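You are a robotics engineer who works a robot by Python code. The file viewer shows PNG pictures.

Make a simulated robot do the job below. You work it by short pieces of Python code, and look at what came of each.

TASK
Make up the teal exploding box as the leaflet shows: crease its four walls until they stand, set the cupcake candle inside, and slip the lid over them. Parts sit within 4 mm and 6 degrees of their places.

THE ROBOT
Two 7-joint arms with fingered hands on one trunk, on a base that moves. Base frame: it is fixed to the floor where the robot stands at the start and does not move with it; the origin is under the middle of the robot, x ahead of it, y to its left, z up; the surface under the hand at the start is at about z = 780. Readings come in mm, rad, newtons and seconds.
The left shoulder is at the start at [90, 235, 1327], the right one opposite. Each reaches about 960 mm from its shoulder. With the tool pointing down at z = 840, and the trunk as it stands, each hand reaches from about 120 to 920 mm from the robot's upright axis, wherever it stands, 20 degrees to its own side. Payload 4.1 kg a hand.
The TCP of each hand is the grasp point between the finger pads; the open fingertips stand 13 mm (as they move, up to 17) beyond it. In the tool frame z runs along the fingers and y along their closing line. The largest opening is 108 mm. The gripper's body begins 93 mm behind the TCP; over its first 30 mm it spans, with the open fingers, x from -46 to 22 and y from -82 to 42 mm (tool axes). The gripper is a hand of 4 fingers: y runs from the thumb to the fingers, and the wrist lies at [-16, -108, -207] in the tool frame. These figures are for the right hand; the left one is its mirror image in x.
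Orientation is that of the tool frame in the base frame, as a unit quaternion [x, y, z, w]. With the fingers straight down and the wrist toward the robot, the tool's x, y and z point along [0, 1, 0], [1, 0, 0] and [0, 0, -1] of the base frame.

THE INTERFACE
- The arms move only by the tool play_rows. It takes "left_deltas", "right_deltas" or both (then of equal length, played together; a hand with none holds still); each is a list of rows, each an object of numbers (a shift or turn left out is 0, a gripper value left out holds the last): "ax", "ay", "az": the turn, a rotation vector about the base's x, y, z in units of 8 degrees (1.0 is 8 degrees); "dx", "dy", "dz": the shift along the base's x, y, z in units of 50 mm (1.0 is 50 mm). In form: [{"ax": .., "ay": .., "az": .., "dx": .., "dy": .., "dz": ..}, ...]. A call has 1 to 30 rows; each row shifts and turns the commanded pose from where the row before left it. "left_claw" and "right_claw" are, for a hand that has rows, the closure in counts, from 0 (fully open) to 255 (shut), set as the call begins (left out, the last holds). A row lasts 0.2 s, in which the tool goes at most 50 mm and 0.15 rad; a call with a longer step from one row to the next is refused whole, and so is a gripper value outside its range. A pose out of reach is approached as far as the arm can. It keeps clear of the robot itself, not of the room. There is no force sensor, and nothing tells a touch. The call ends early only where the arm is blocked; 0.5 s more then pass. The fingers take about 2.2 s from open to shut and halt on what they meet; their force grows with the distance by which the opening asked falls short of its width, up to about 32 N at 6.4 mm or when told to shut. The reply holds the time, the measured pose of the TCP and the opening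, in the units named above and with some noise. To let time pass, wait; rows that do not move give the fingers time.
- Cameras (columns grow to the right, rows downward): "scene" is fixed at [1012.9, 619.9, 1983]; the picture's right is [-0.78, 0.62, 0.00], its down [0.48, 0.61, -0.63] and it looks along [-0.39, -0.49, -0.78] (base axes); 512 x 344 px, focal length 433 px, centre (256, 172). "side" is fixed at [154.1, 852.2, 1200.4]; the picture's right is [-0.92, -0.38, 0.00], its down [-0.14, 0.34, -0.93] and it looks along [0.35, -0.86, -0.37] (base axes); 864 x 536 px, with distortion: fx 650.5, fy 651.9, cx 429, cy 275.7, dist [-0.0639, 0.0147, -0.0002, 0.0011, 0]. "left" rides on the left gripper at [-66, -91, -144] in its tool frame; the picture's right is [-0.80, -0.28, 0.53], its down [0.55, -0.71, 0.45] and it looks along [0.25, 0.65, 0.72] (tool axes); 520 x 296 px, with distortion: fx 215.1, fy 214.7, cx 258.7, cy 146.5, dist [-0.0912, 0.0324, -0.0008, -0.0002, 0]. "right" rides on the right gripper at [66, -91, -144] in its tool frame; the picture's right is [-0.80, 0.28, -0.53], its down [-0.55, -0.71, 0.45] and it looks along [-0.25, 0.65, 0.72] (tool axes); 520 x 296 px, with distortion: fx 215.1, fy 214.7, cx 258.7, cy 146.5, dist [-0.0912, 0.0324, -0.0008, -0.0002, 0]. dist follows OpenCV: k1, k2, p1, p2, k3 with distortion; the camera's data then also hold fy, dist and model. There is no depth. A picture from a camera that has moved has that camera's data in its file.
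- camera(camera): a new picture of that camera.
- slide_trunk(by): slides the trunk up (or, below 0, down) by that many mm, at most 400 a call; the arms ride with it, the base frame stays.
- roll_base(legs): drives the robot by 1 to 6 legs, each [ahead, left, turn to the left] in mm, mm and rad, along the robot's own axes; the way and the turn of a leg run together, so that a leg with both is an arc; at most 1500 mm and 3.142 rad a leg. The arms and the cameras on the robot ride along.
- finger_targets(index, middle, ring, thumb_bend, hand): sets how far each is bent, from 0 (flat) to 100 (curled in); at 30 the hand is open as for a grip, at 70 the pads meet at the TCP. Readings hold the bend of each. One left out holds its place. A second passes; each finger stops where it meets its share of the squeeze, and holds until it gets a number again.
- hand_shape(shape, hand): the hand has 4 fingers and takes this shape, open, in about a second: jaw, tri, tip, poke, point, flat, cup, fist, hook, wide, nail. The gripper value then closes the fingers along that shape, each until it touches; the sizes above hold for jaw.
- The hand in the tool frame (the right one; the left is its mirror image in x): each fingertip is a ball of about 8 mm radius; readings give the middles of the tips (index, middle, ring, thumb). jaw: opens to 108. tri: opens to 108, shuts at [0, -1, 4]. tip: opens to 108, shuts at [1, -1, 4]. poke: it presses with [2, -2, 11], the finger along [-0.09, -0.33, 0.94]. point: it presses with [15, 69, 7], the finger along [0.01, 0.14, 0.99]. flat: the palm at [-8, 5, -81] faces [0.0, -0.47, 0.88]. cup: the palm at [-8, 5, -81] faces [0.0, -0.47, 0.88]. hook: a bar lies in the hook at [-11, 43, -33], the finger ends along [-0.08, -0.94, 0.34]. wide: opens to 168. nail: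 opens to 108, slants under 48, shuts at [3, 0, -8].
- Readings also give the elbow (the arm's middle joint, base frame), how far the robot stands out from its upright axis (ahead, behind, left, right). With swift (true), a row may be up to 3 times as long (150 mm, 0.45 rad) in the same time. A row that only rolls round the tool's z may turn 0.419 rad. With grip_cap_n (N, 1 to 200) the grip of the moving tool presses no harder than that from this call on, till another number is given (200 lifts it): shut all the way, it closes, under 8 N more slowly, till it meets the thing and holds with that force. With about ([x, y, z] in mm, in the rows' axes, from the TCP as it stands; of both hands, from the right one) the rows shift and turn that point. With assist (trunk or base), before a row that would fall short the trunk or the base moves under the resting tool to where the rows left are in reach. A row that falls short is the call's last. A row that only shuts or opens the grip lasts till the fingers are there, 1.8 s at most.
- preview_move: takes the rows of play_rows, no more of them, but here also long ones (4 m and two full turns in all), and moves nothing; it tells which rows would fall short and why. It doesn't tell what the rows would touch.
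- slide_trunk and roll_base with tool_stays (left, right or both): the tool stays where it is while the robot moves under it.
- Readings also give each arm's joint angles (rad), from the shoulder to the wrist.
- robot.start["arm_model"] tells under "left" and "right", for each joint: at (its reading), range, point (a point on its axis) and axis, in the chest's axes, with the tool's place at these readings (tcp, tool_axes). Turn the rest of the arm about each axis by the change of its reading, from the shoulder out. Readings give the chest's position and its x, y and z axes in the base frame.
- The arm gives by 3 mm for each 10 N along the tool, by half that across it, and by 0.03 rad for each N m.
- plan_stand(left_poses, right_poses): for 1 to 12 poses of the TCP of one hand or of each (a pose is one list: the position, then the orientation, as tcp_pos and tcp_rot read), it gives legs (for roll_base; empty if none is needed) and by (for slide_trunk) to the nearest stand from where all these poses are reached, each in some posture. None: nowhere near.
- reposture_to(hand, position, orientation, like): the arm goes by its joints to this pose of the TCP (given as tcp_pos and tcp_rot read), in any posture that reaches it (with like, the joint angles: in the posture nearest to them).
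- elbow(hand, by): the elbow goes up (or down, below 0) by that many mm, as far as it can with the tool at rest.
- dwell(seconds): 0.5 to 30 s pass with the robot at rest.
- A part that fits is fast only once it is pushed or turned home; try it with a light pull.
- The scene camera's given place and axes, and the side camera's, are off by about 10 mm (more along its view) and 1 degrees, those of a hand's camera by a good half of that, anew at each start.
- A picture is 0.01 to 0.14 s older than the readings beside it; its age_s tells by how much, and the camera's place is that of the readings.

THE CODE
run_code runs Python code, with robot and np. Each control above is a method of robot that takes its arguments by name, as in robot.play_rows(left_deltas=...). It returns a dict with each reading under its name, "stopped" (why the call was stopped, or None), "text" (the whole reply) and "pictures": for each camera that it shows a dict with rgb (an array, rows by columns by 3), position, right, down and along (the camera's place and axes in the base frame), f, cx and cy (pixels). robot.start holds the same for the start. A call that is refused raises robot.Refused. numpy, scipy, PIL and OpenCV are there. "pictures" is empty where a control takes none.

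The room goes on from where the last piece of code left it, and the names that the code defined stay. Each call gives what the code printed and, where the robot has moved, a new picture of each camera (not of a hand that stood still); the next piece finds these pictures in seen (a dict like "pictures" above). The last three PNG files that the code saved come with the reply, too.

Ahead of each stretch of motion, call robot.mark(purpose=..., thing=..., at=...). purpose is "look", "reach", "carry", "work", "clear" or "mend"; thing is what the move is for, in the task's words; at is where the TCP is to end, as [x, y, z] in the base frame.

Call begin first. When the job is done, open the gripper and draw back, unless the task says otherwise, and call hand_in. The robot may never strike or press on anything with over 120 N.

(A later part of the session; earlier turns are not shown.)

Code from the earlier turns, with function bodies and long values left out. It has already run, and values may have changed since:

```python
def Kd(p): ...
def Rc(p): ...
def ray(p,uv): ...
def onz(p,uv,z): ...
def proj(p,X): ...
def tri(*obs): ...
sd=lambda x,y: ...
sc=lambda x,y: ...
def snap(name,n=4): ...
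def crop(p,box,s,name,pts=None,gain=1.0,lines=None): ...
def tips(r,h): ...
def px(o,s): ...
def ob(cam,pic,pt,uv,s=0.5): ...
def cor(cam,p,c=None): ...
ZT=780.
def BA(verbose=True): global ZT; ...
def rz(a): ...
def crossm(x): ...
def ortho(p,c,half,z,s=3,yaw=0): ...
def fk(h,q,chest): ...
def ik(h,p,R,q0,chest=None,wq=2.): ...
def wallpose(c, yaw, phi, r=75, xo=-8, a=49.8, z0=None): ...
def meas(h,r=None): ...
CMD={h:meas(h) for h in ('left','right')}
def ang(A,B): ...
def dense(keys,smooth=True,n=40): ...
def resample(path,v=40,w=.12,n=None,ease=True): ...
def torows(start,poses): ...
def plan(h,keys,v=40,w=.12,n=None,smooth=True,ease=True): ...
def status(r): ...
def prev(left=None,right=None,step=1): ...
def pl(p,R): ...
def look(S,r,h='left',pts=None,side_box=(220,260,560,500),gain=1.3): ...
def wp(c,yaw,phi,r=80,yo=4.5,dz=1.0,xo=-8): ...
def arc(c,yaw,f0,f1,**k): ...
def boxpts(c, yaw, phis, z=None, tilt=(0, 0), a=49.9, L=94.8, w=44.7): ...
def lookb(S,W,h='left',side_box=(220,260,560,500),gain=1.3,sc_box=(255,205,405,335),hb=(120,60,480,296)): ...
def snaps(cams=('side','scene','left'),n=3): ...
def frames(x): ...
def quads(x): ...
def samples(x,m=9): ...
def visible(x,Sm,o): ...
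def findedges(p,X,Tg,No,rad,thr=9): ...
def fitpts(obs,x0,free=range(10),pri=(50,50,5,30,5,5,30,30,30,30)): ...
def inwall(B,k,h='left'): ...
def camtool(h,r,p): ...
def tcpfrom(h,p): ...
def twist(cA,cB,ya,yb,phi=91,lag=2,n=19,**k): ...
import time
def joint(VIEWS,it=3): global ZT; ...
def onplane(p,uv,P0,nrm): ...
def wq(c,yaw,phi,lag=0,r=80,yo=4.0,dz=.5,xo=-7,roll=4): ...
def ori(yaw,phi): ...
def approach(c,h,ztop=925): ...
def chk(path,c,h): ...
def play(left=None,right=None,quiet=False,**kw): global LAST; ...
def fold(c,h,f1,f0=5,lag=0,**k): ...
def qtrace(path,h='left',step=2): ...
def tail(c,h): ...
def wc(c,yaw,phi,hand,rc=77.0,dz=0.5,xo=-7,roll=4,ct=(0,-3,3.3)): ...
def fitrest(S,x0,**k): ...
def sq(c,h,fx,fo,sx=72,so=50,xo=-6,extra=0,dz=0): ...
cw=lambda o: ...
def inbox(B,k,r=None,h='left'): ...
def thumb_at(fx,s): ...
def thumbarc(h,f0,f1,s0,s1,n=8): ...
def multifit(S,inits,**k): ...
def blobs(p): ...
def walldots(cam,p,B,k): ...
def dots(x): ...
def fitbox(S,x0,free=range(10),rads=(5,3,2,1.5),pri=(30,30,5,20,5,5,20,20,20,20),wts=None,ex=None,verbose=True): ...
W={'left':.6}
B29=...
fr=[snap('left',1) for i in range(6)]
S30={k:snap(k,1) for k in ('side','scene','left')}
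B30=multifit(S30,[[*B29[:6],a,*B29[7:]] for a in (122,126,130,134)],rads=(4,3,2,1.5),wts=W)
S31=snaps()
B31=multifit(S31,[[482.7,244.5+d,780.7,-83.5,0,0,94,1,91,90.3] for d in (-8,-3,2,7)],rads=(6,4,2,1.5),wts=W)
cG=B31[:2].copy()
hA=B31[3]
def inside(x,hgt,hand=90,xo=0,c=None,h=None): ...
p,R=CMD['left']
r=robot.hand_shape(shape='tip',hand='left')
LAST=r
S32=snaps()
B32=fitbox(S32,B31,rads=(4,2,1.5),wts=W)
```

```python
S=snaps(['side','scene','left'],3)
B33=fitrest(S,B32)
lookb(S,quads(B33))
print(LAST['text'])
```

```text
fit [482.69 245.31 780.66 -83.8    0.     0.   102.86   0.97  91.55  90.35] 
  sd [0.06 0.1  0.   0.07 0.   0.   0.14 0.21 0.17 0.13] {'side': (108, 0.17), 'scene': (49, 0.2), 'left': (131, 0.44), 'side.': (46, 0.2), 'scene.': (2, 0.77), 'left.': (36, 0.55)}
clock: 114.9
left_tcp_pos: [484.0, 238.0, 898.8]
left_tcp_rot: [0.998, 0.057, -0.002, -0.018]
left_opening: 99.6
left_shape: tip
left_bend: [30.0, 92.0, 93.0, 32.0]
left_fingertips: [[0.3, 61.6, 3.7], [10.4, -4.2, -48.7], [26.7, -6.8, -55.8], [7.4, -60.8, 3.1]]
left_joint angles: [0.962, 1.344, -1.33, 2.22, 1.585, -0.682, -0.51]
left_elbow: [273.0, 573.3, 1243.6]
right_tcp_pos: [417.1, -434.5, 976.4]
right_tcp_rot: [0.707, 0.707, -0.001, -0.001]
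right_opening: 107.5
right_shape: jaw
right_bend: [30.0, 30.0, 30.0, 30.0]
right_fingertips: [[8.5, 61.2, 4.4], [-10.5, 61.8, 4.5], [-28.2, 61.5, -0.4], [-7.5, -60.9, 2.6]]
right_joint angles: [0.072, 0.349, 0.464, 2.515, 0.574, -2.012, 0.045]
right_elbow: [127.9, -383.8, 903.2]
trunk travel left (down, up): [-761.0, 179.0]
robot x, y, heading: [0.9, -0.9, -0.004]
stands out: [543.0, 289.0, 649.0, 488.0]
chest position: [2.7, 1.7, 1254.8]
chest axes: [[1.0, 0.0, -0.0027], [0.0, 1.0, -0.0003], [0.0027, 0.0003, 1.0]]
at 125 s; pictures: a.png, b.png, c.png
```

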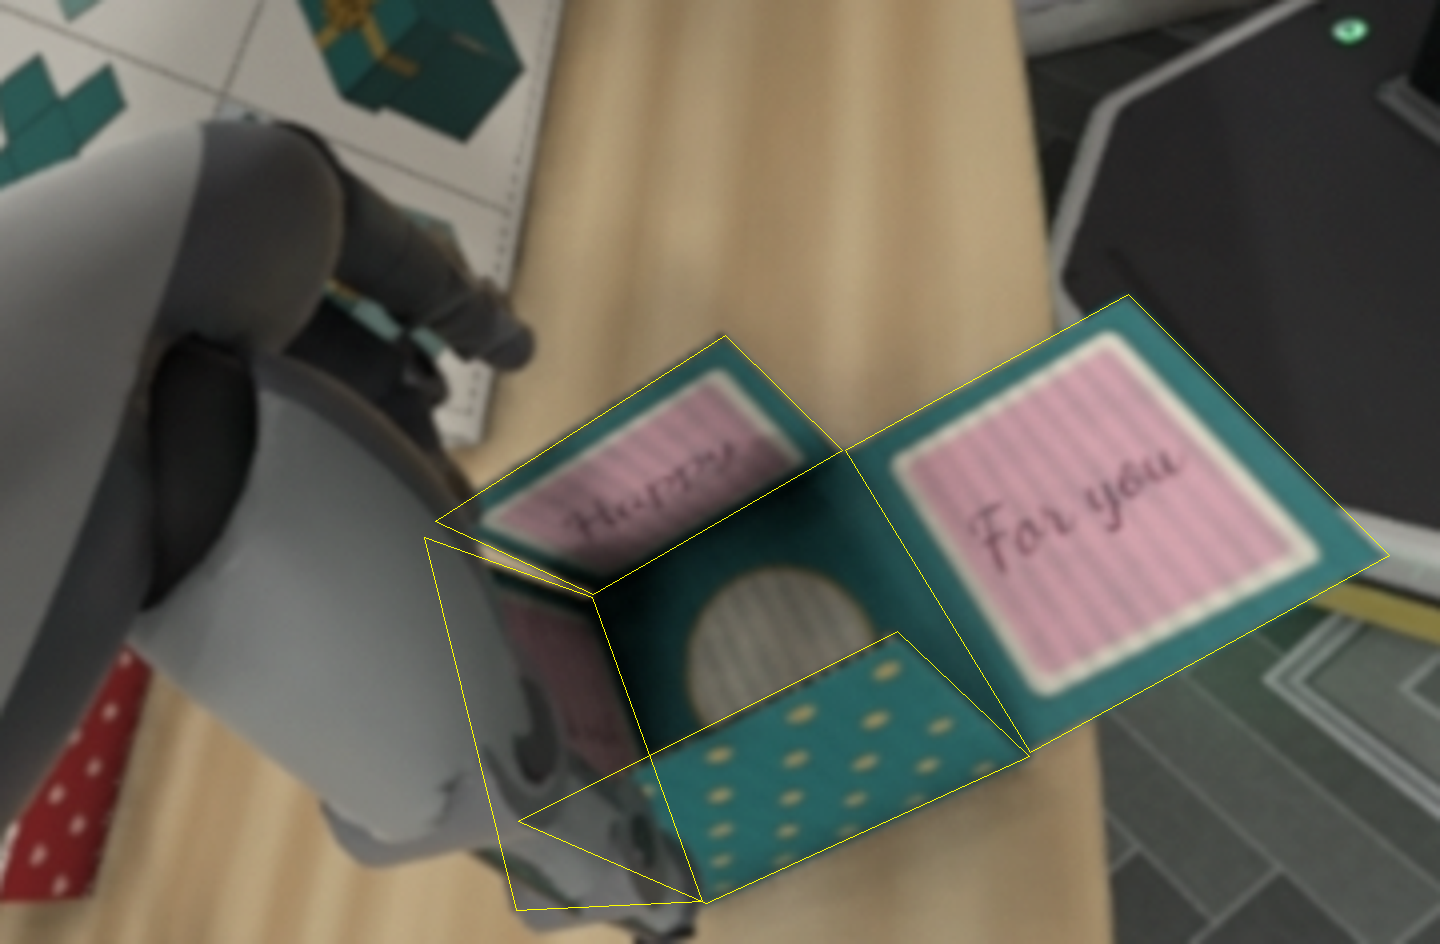

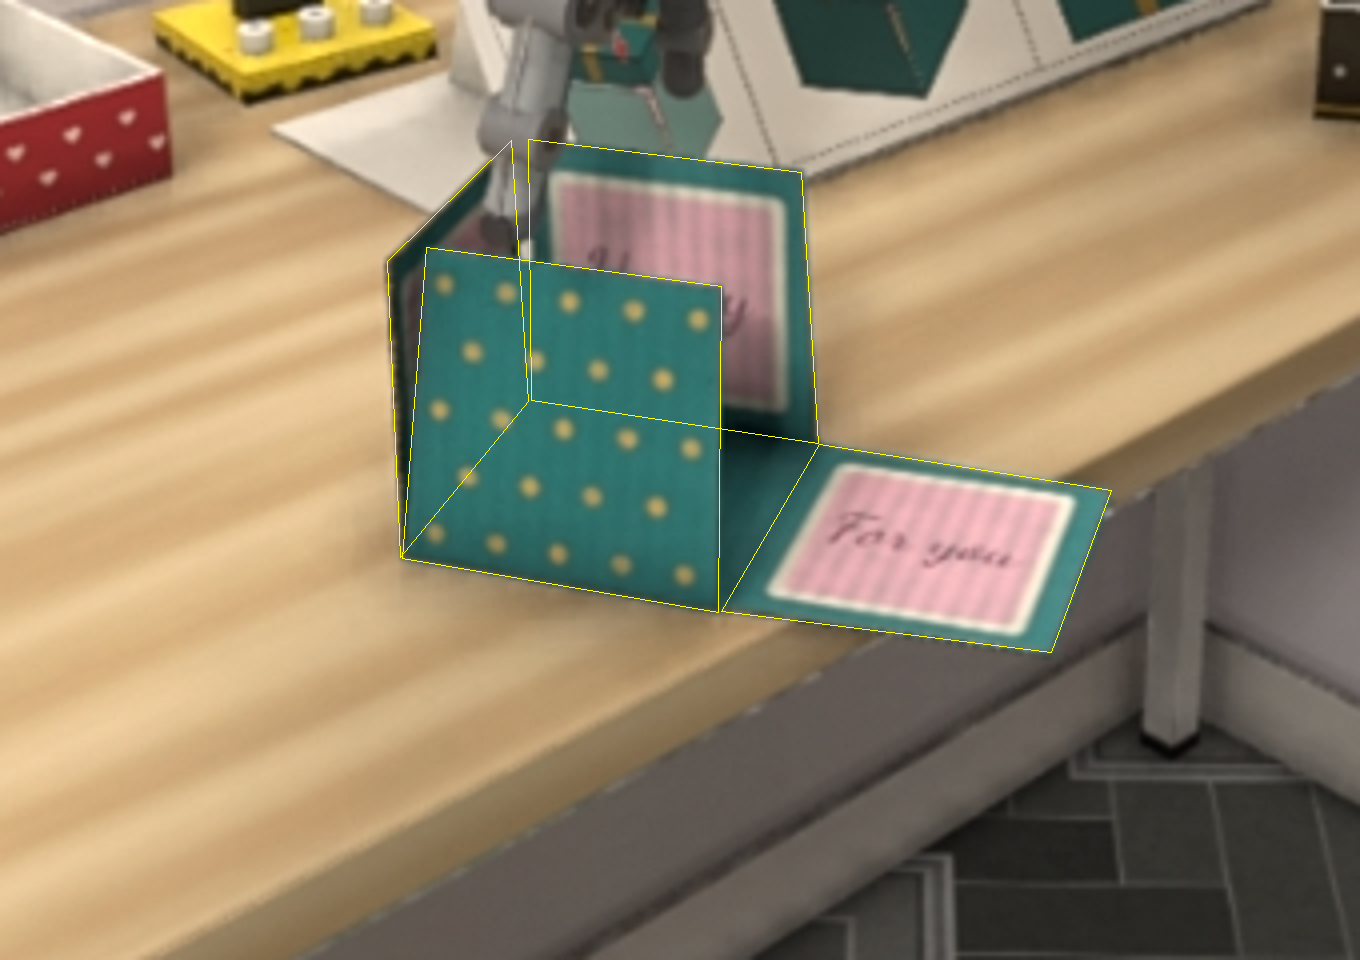

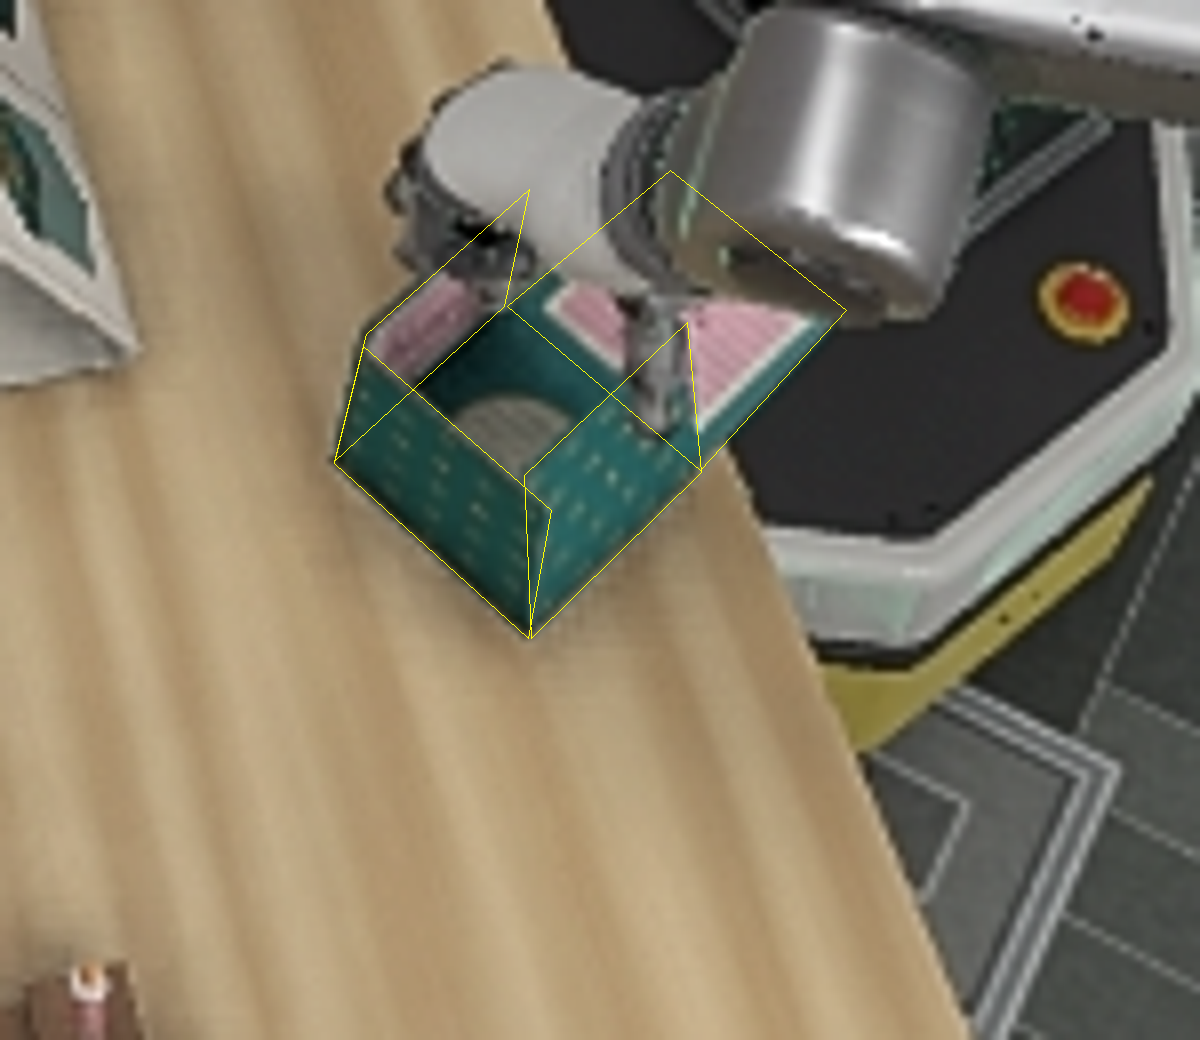

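```python
cG=B33[:2].copy(); hA=B33[3]
p1=inside(60,116,91); p2=inside(60,86,90)
robot.mark(purpose='mend',thing='over-creased wall of the teal box',at=inside(29,86)[0].tolist())
path=plan('left',[p1],n=5,smooth=False)
CM=CMD['left']; CMD['left']=path[-1]; path+=plan('left',[p2],n=6,smooth=False); CMD['left']=CM
r=play(left=path,left_claw=200,grip_cap_n=12)
print(r['left_fingertips'],r['left_bend'])
print(inbox(B33,0))
import time; time.sleep(.3)
S=snaps(['side','scene','left'],2)
B34=fitrest(S,B33)
lookb(S,quads(B34))
```

```text
t=127.9 stopped=None
 left [484.8 234.7 865.9] err [ 1.04 -0.77 -0.76] rot err [ 0.11  0.12 -0.35] open 21.9 q [0.904, 1.306, -1.342, 2.168, 1.58, -0.63, -0.581] elbow [272.9, 572.4, 1221.6]
 right [ 417.  -434.5  976.4] err [-1.6  0.2  0.2] rot err [-0.08  0.08  0.  ] open 107.5 q [0.072, 0.349, 0.464, 2.515, 0.574, -2.012, 0.045] elbow [127.9, -383.8, 903.2] 
 chest [2.7, 1.8, 1254.8]
[[0.1, 18.8, 4.3], [8.4, -3.9, -49.6], [26.8, -7.5, -59.8], [1.8, -19.9, 3.6]] [61.0, 93.0, 95.0, 62.0]
[[ 79.66   0.92  80.9 ]
 [ 57.13   9.46 134.83]
 [ 53.66  27.91 145.  ]
 [ 40.97   2.86  81.68]]
fit [482.76 245.57 780.66 -83.78   0.     0.   103.34   0.92  91.31  90.42] 
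  sd [0.07 0.1  0.   0.07 0.   0.   0.18 0.23 0.22 0.11] {'side': (102, 0.19), 'scene': (46, 0.29), 'left': (110, 0.69), 'side.': (46, 0.26), 'scene.': (4, 0.93), 'left.': (18, 1.14)}
at 128 s; pictures: scene, left, side, a.png, b.png, c.png
```

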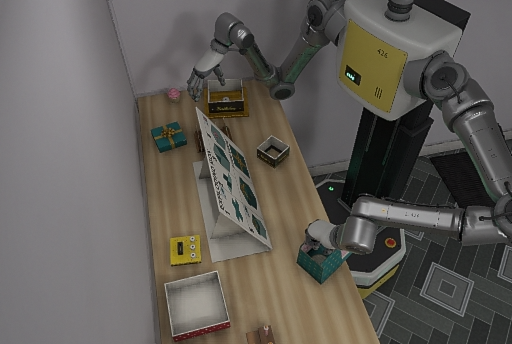

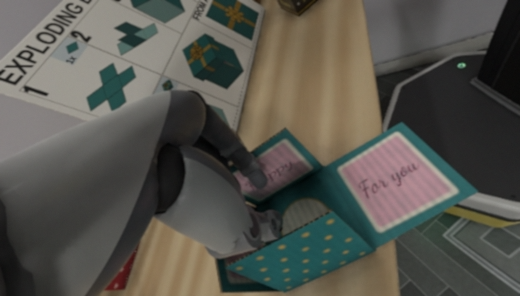

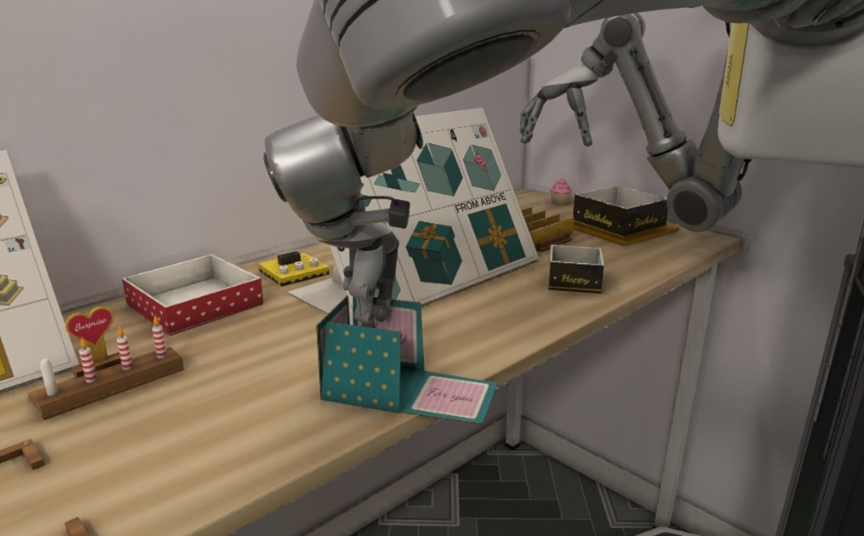

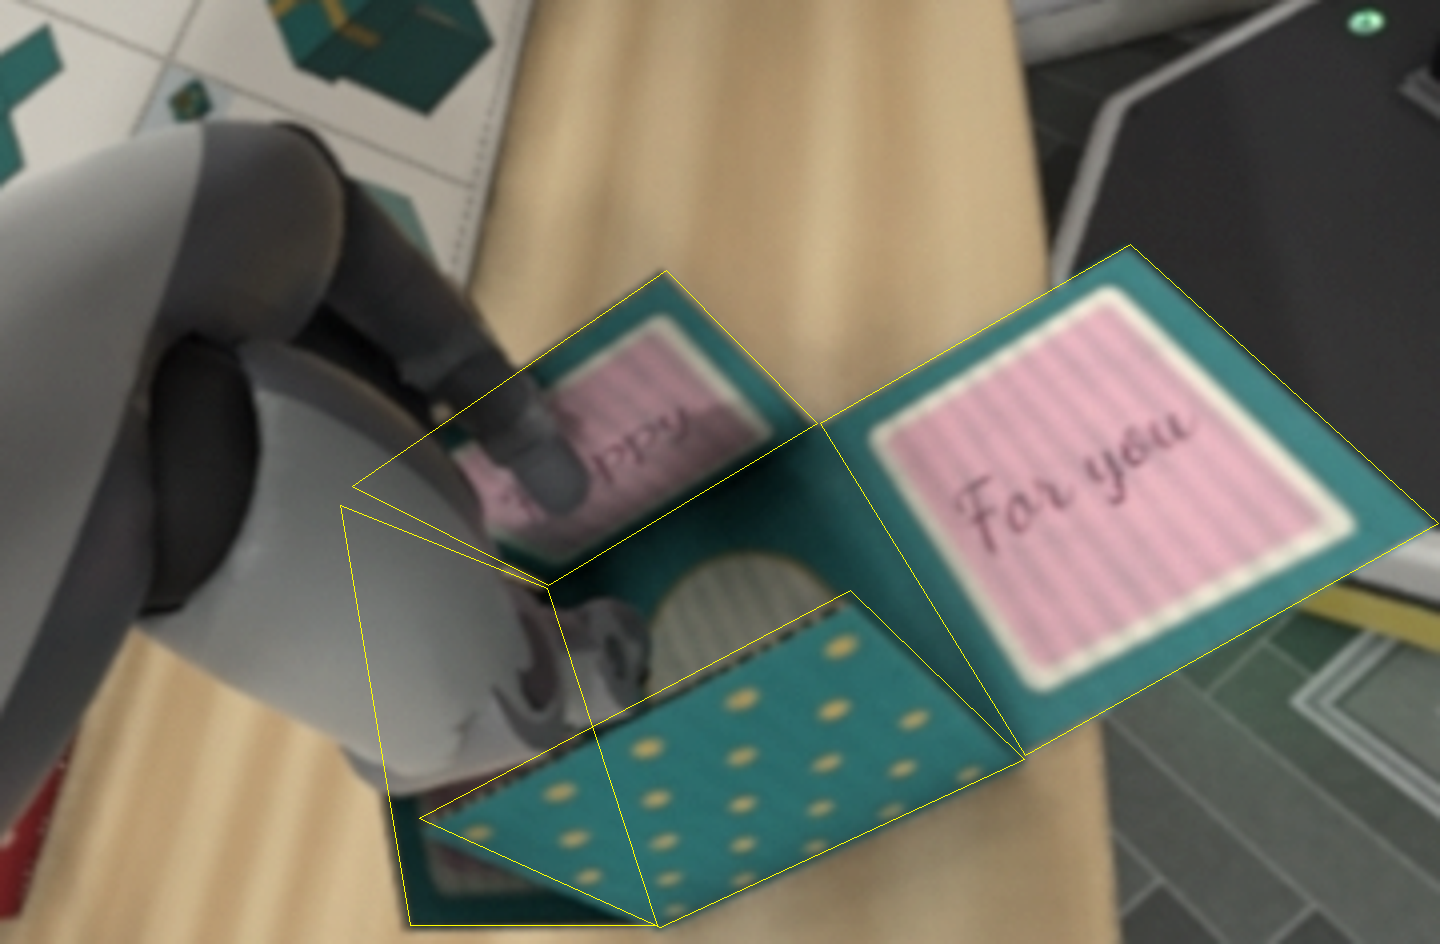

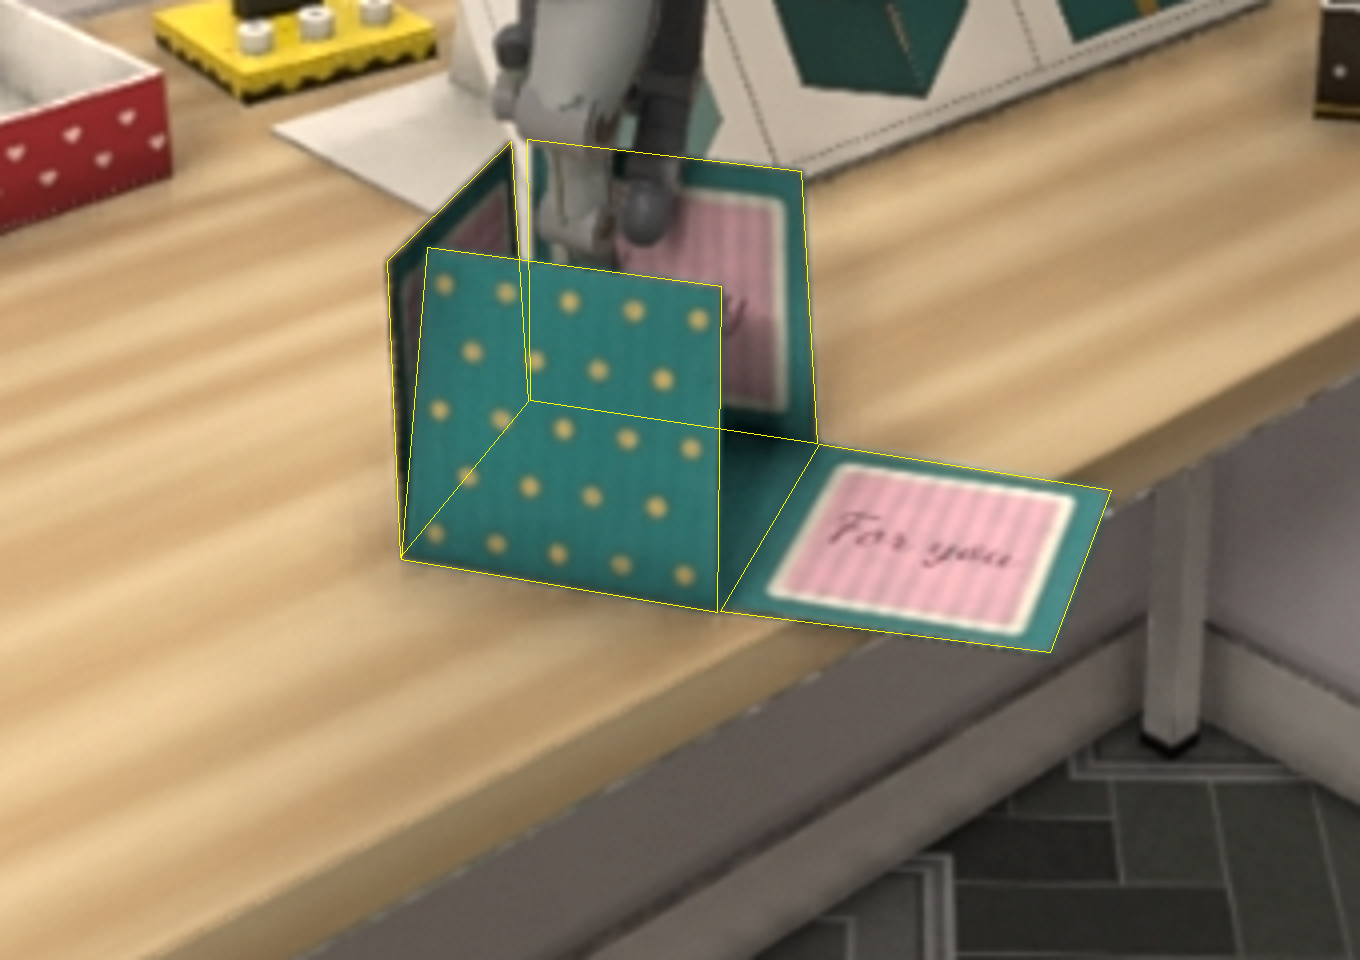

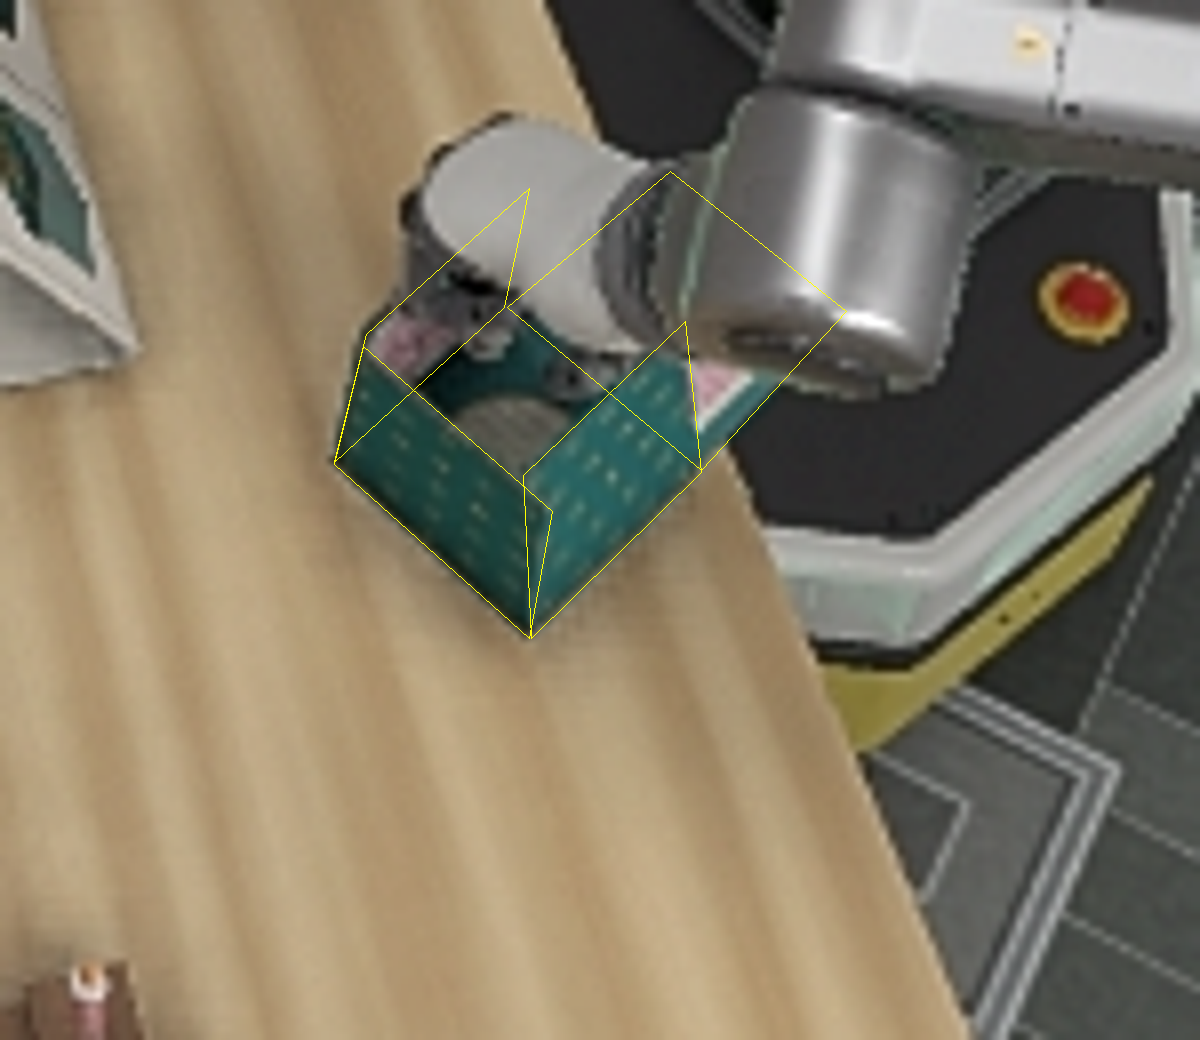

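```python
path=[inside(x,86,90) for x in [59,57,55,53,50,47,44,40,36,32,29]]
r=play(left=path,left_claw=50)
print(r['left_fingertips'],r['left_bend'])
time.sleep(.5)
S=snaps(['side','scene','left'],2)
ini=[]
for d in (10,18,25):
  for a,c_ in ((82,86),(86,84),(80,80),(88,88)):
    x=B33.copy(); x[:2]-=d*rz(hA)[:2,0]; x[6]=a; x[8]=c_; ini.append(x)
B35=multifit(S,ini,wts={'left':.5})
print(inbox(B35,0))
lookb(S,quads(B35))
```

```text
t=130.6 stopped=None
 left [480.6 265.8 864.7] err [ 0.18 -0.49 -1.96] rot err [ 0.11  0.12 -0.24] open 89.6 q [0.909, 1.361, -1.358, 2.147, 1.693, -0.618, -0.712] elbow [260.2, 575.7, 1239.1]
 right [ 417.1 -434.7  976.3] err [-1.5  0.   0.1] rot err [-0.08  0.08  0.  ] open 107.5 q [0.073, 0.347, 0.466, 2.515, 0.574, -2.014, 0.045] elbow [126.6, -382.4, 905.4] 
 chest [2.7, 1.6, 1254.7]
[[-0.7, 50.5, 4.9], [9.3, -4.0, -51.0], [27.2, -8.1, -58.8], [5.7, -51.4, 3.2]] [37.0, 93.0, 95.0, 37.0]
fit [482.43 273.18 780.61 -81.27   0.01   0.2   86.89   1.1   79.93  90.35] 
  sd [0.1  0.15 0.14 0.08 0.09 0.13 0.23 0.23 0.36 0.12] {'side': (112, 0.19), 'scene': (43, 0.27), 'left': (105, 0.56), 'side.': (46, 0.19), 'scene.': (4, 0.27)}
[[107.23  -6.06  79.29]
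 [ 53.21   6.67 135.09]
 [ 49.97  24.76 142.85]
 [  5.75   5.25  80.84]]
at 131 s; pictures: scene, left, side, a.png, b.png, c.png
```

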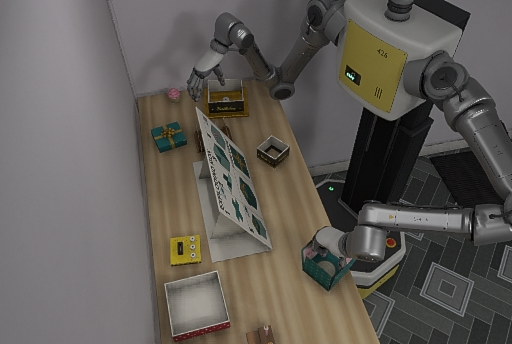

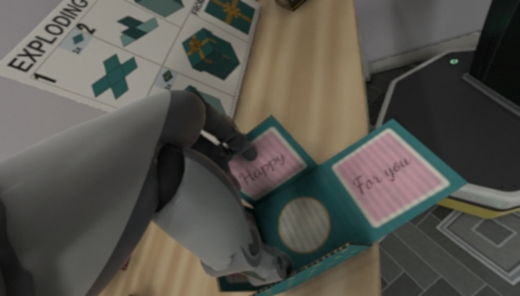

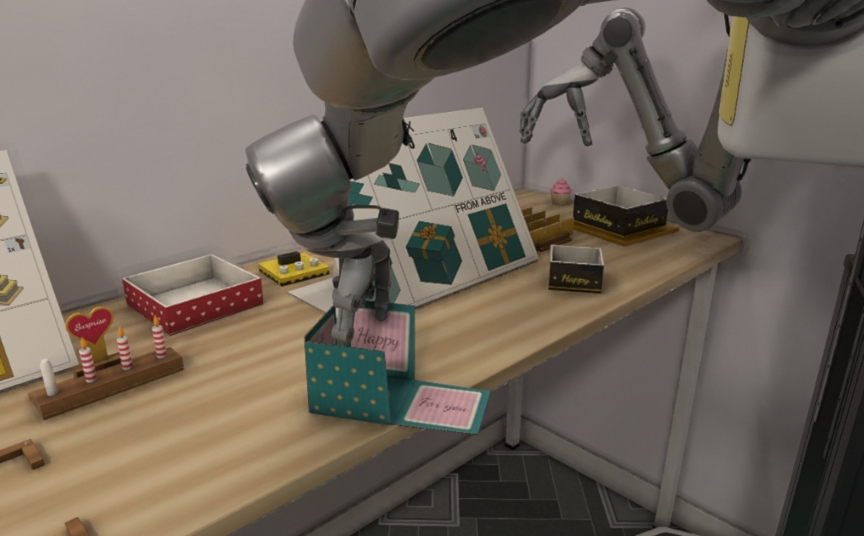

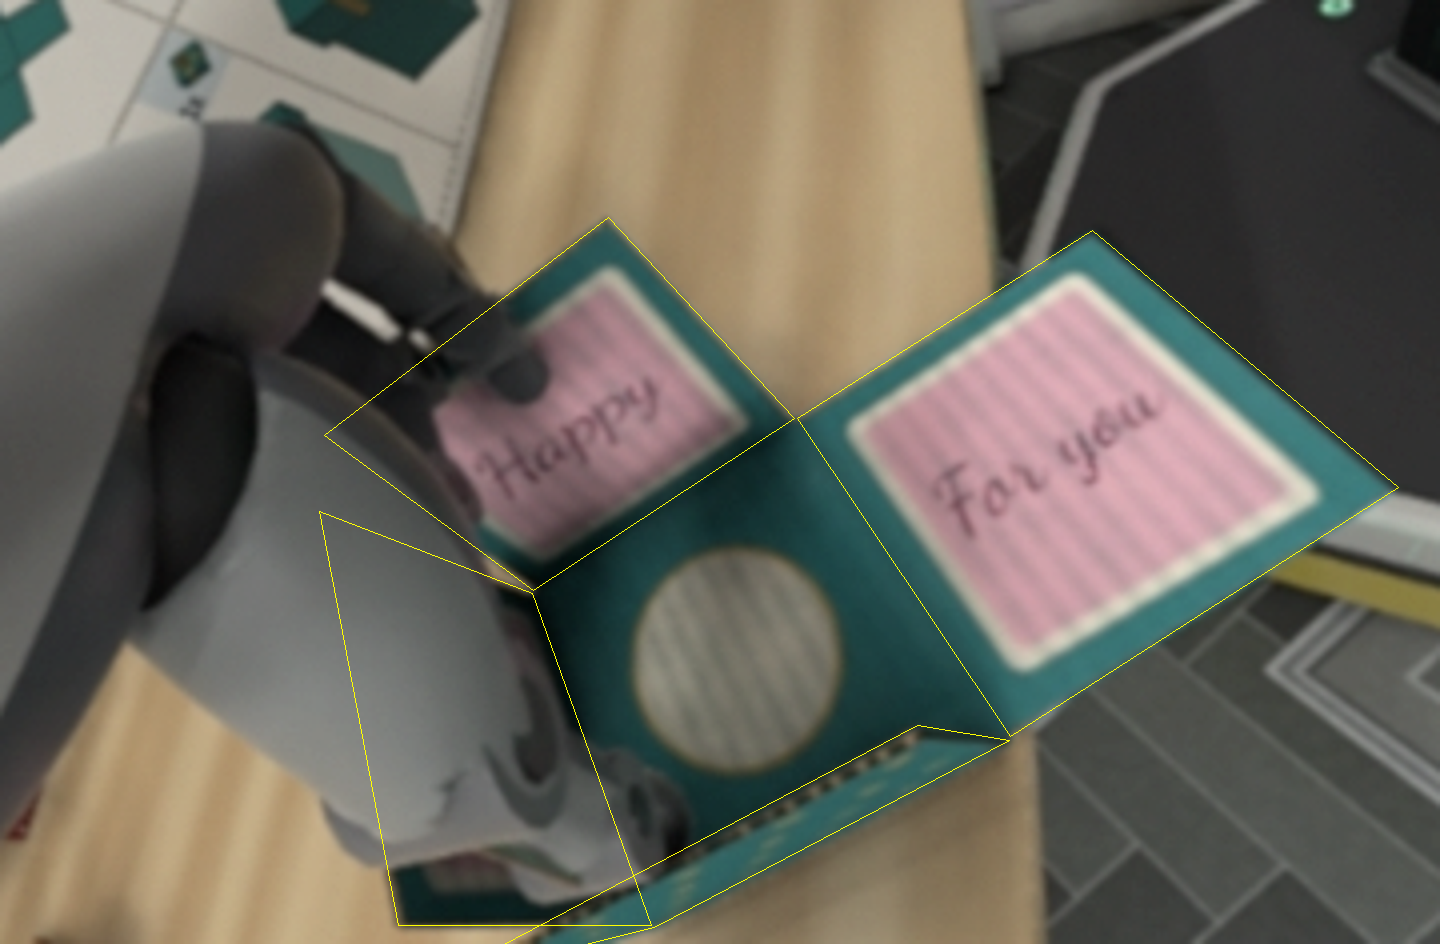

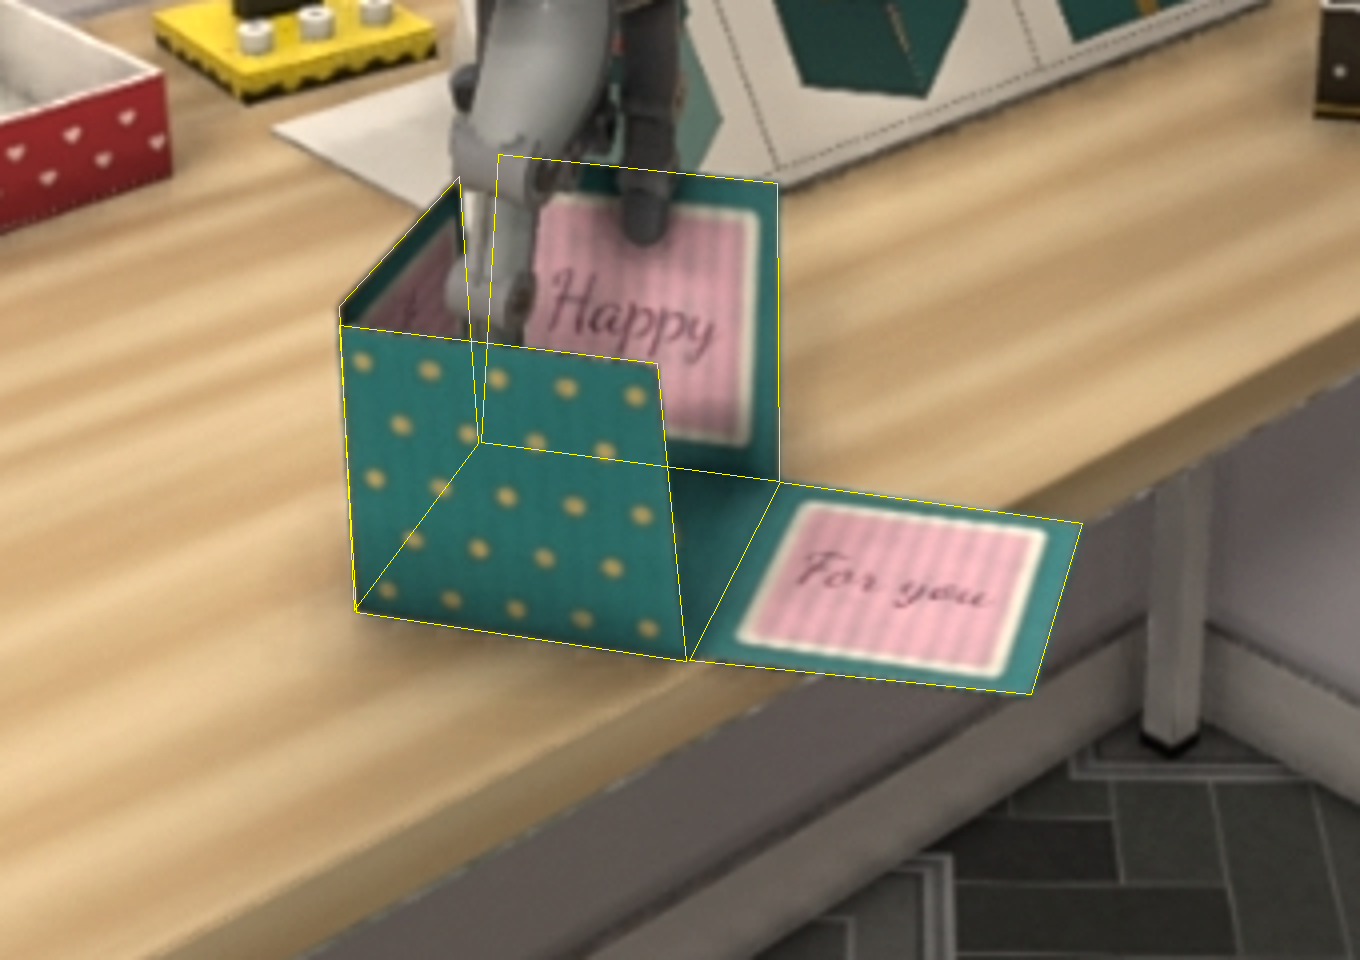

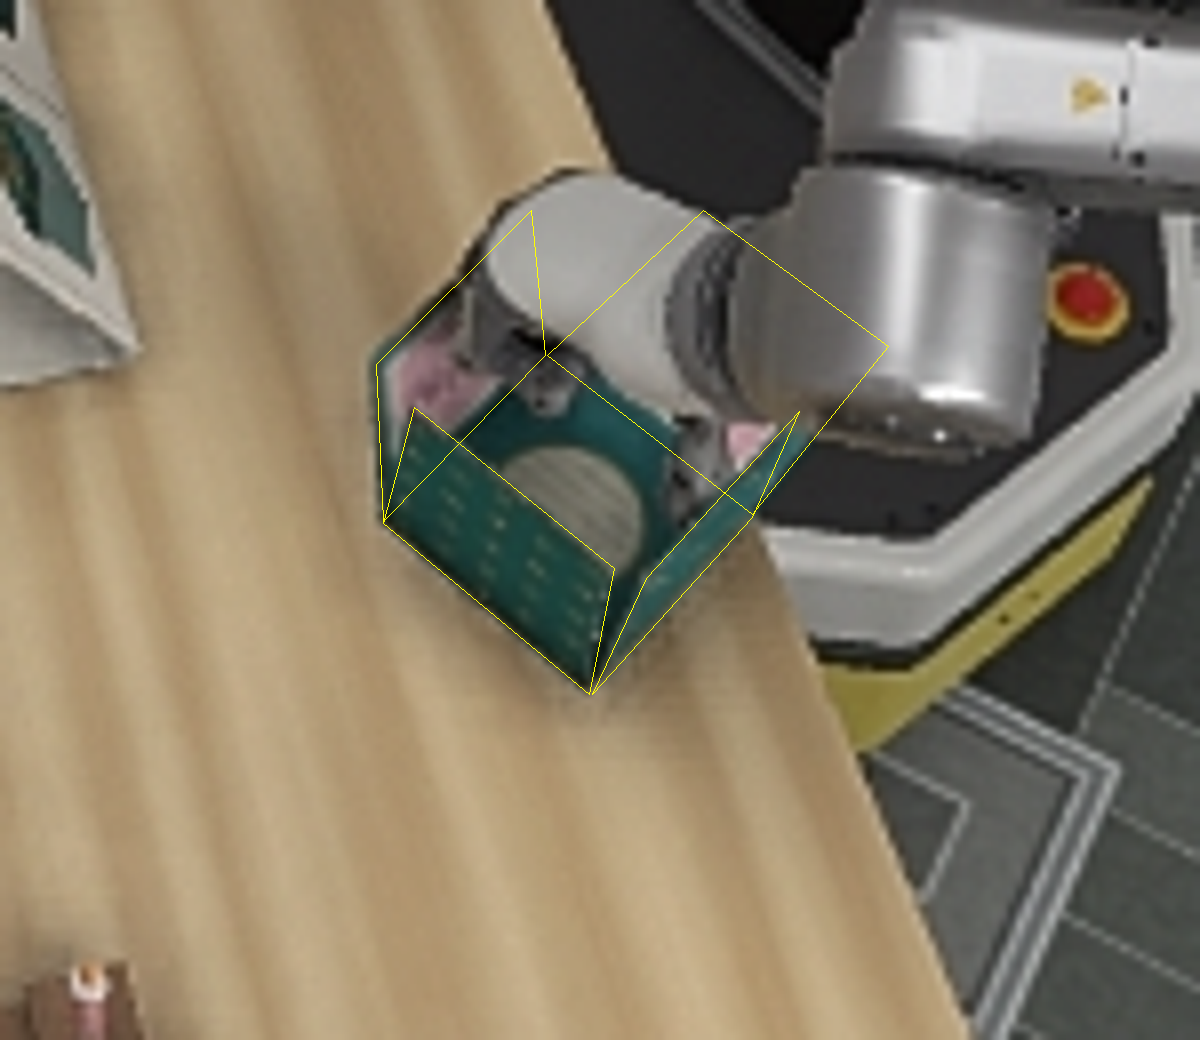

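```python
path=[inside(x,86,90) for x in [28,27,26,25]]
r=play(left=path,left_claw=20)
print(r['left_fingertips'],r['left_bend'])
time.sleep(.5)
S=snaps(['side','scene','left'],2)
ini=[]
for d in (-4,0,4):
  for a,c_ in ((82,78),(79,79),(77,77)):
    x=B35.copy(); x[:2]-=d*rz(hA)[:2,0]; x[6]=a; x[8]=c_; ini.append(x)
B36=multifit(S,ini,wts={'left':.5})
print(inbox(B36,0))
lookb(S,quads(B36))
```

```text
t=131.9 stopped=None
 left [479.5 269.  865.4] err [-0.48 -1.27 -1.26] rot err [ 0.11  0.12 -0.35] open 99.1 q [0.906, 1.37, -1.353, 2.143, 1.707, -0.62, -0.728] elbow [257.7, 579.6, 1239.1]
 right [ 417.1 -434.4  976.4] err [-1.5  0.3  0.2] rot err [-0.08  0.08  0.  ] open 107.5 q [0.073, 0.349, 0.466, 2.515, 0.574, -2.014, 0.045] elbow [127.8, -383.3, 901.5] 
 chest [2.7, 1.8, 1254.6]
[[0.0, 57.4, 4.3], [9.3, -4.0, -51.0], [27.2, -7.9, -60.1], [7.1, -55.7, 2.8]] [33.0, 93.0, 95.0, 33.0]
fit [481.85 275.3  780.77 -81.18   0.01   0.09  82.21   1.41  77.14  90.22] 
  sd [0.1  0.19 0.15 0.08 0.09 0.13 0.23 0.23 0.38 0.12] {'side': (112, 0.17), 'scene': (30, 0.3), 'left': (94, 0.46), 'side.': (46, 0.12), 'scene.': (2, 0.74)}
[[113.15  -6.26  80.31]
 [ 52.35   6.32 135.62]
 [ 49.39  24.42 144.69]
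 [  0.57   6.71  81.86]]
at 132 s; pictures: scene, left, side, a.png, b.png, c.png
```

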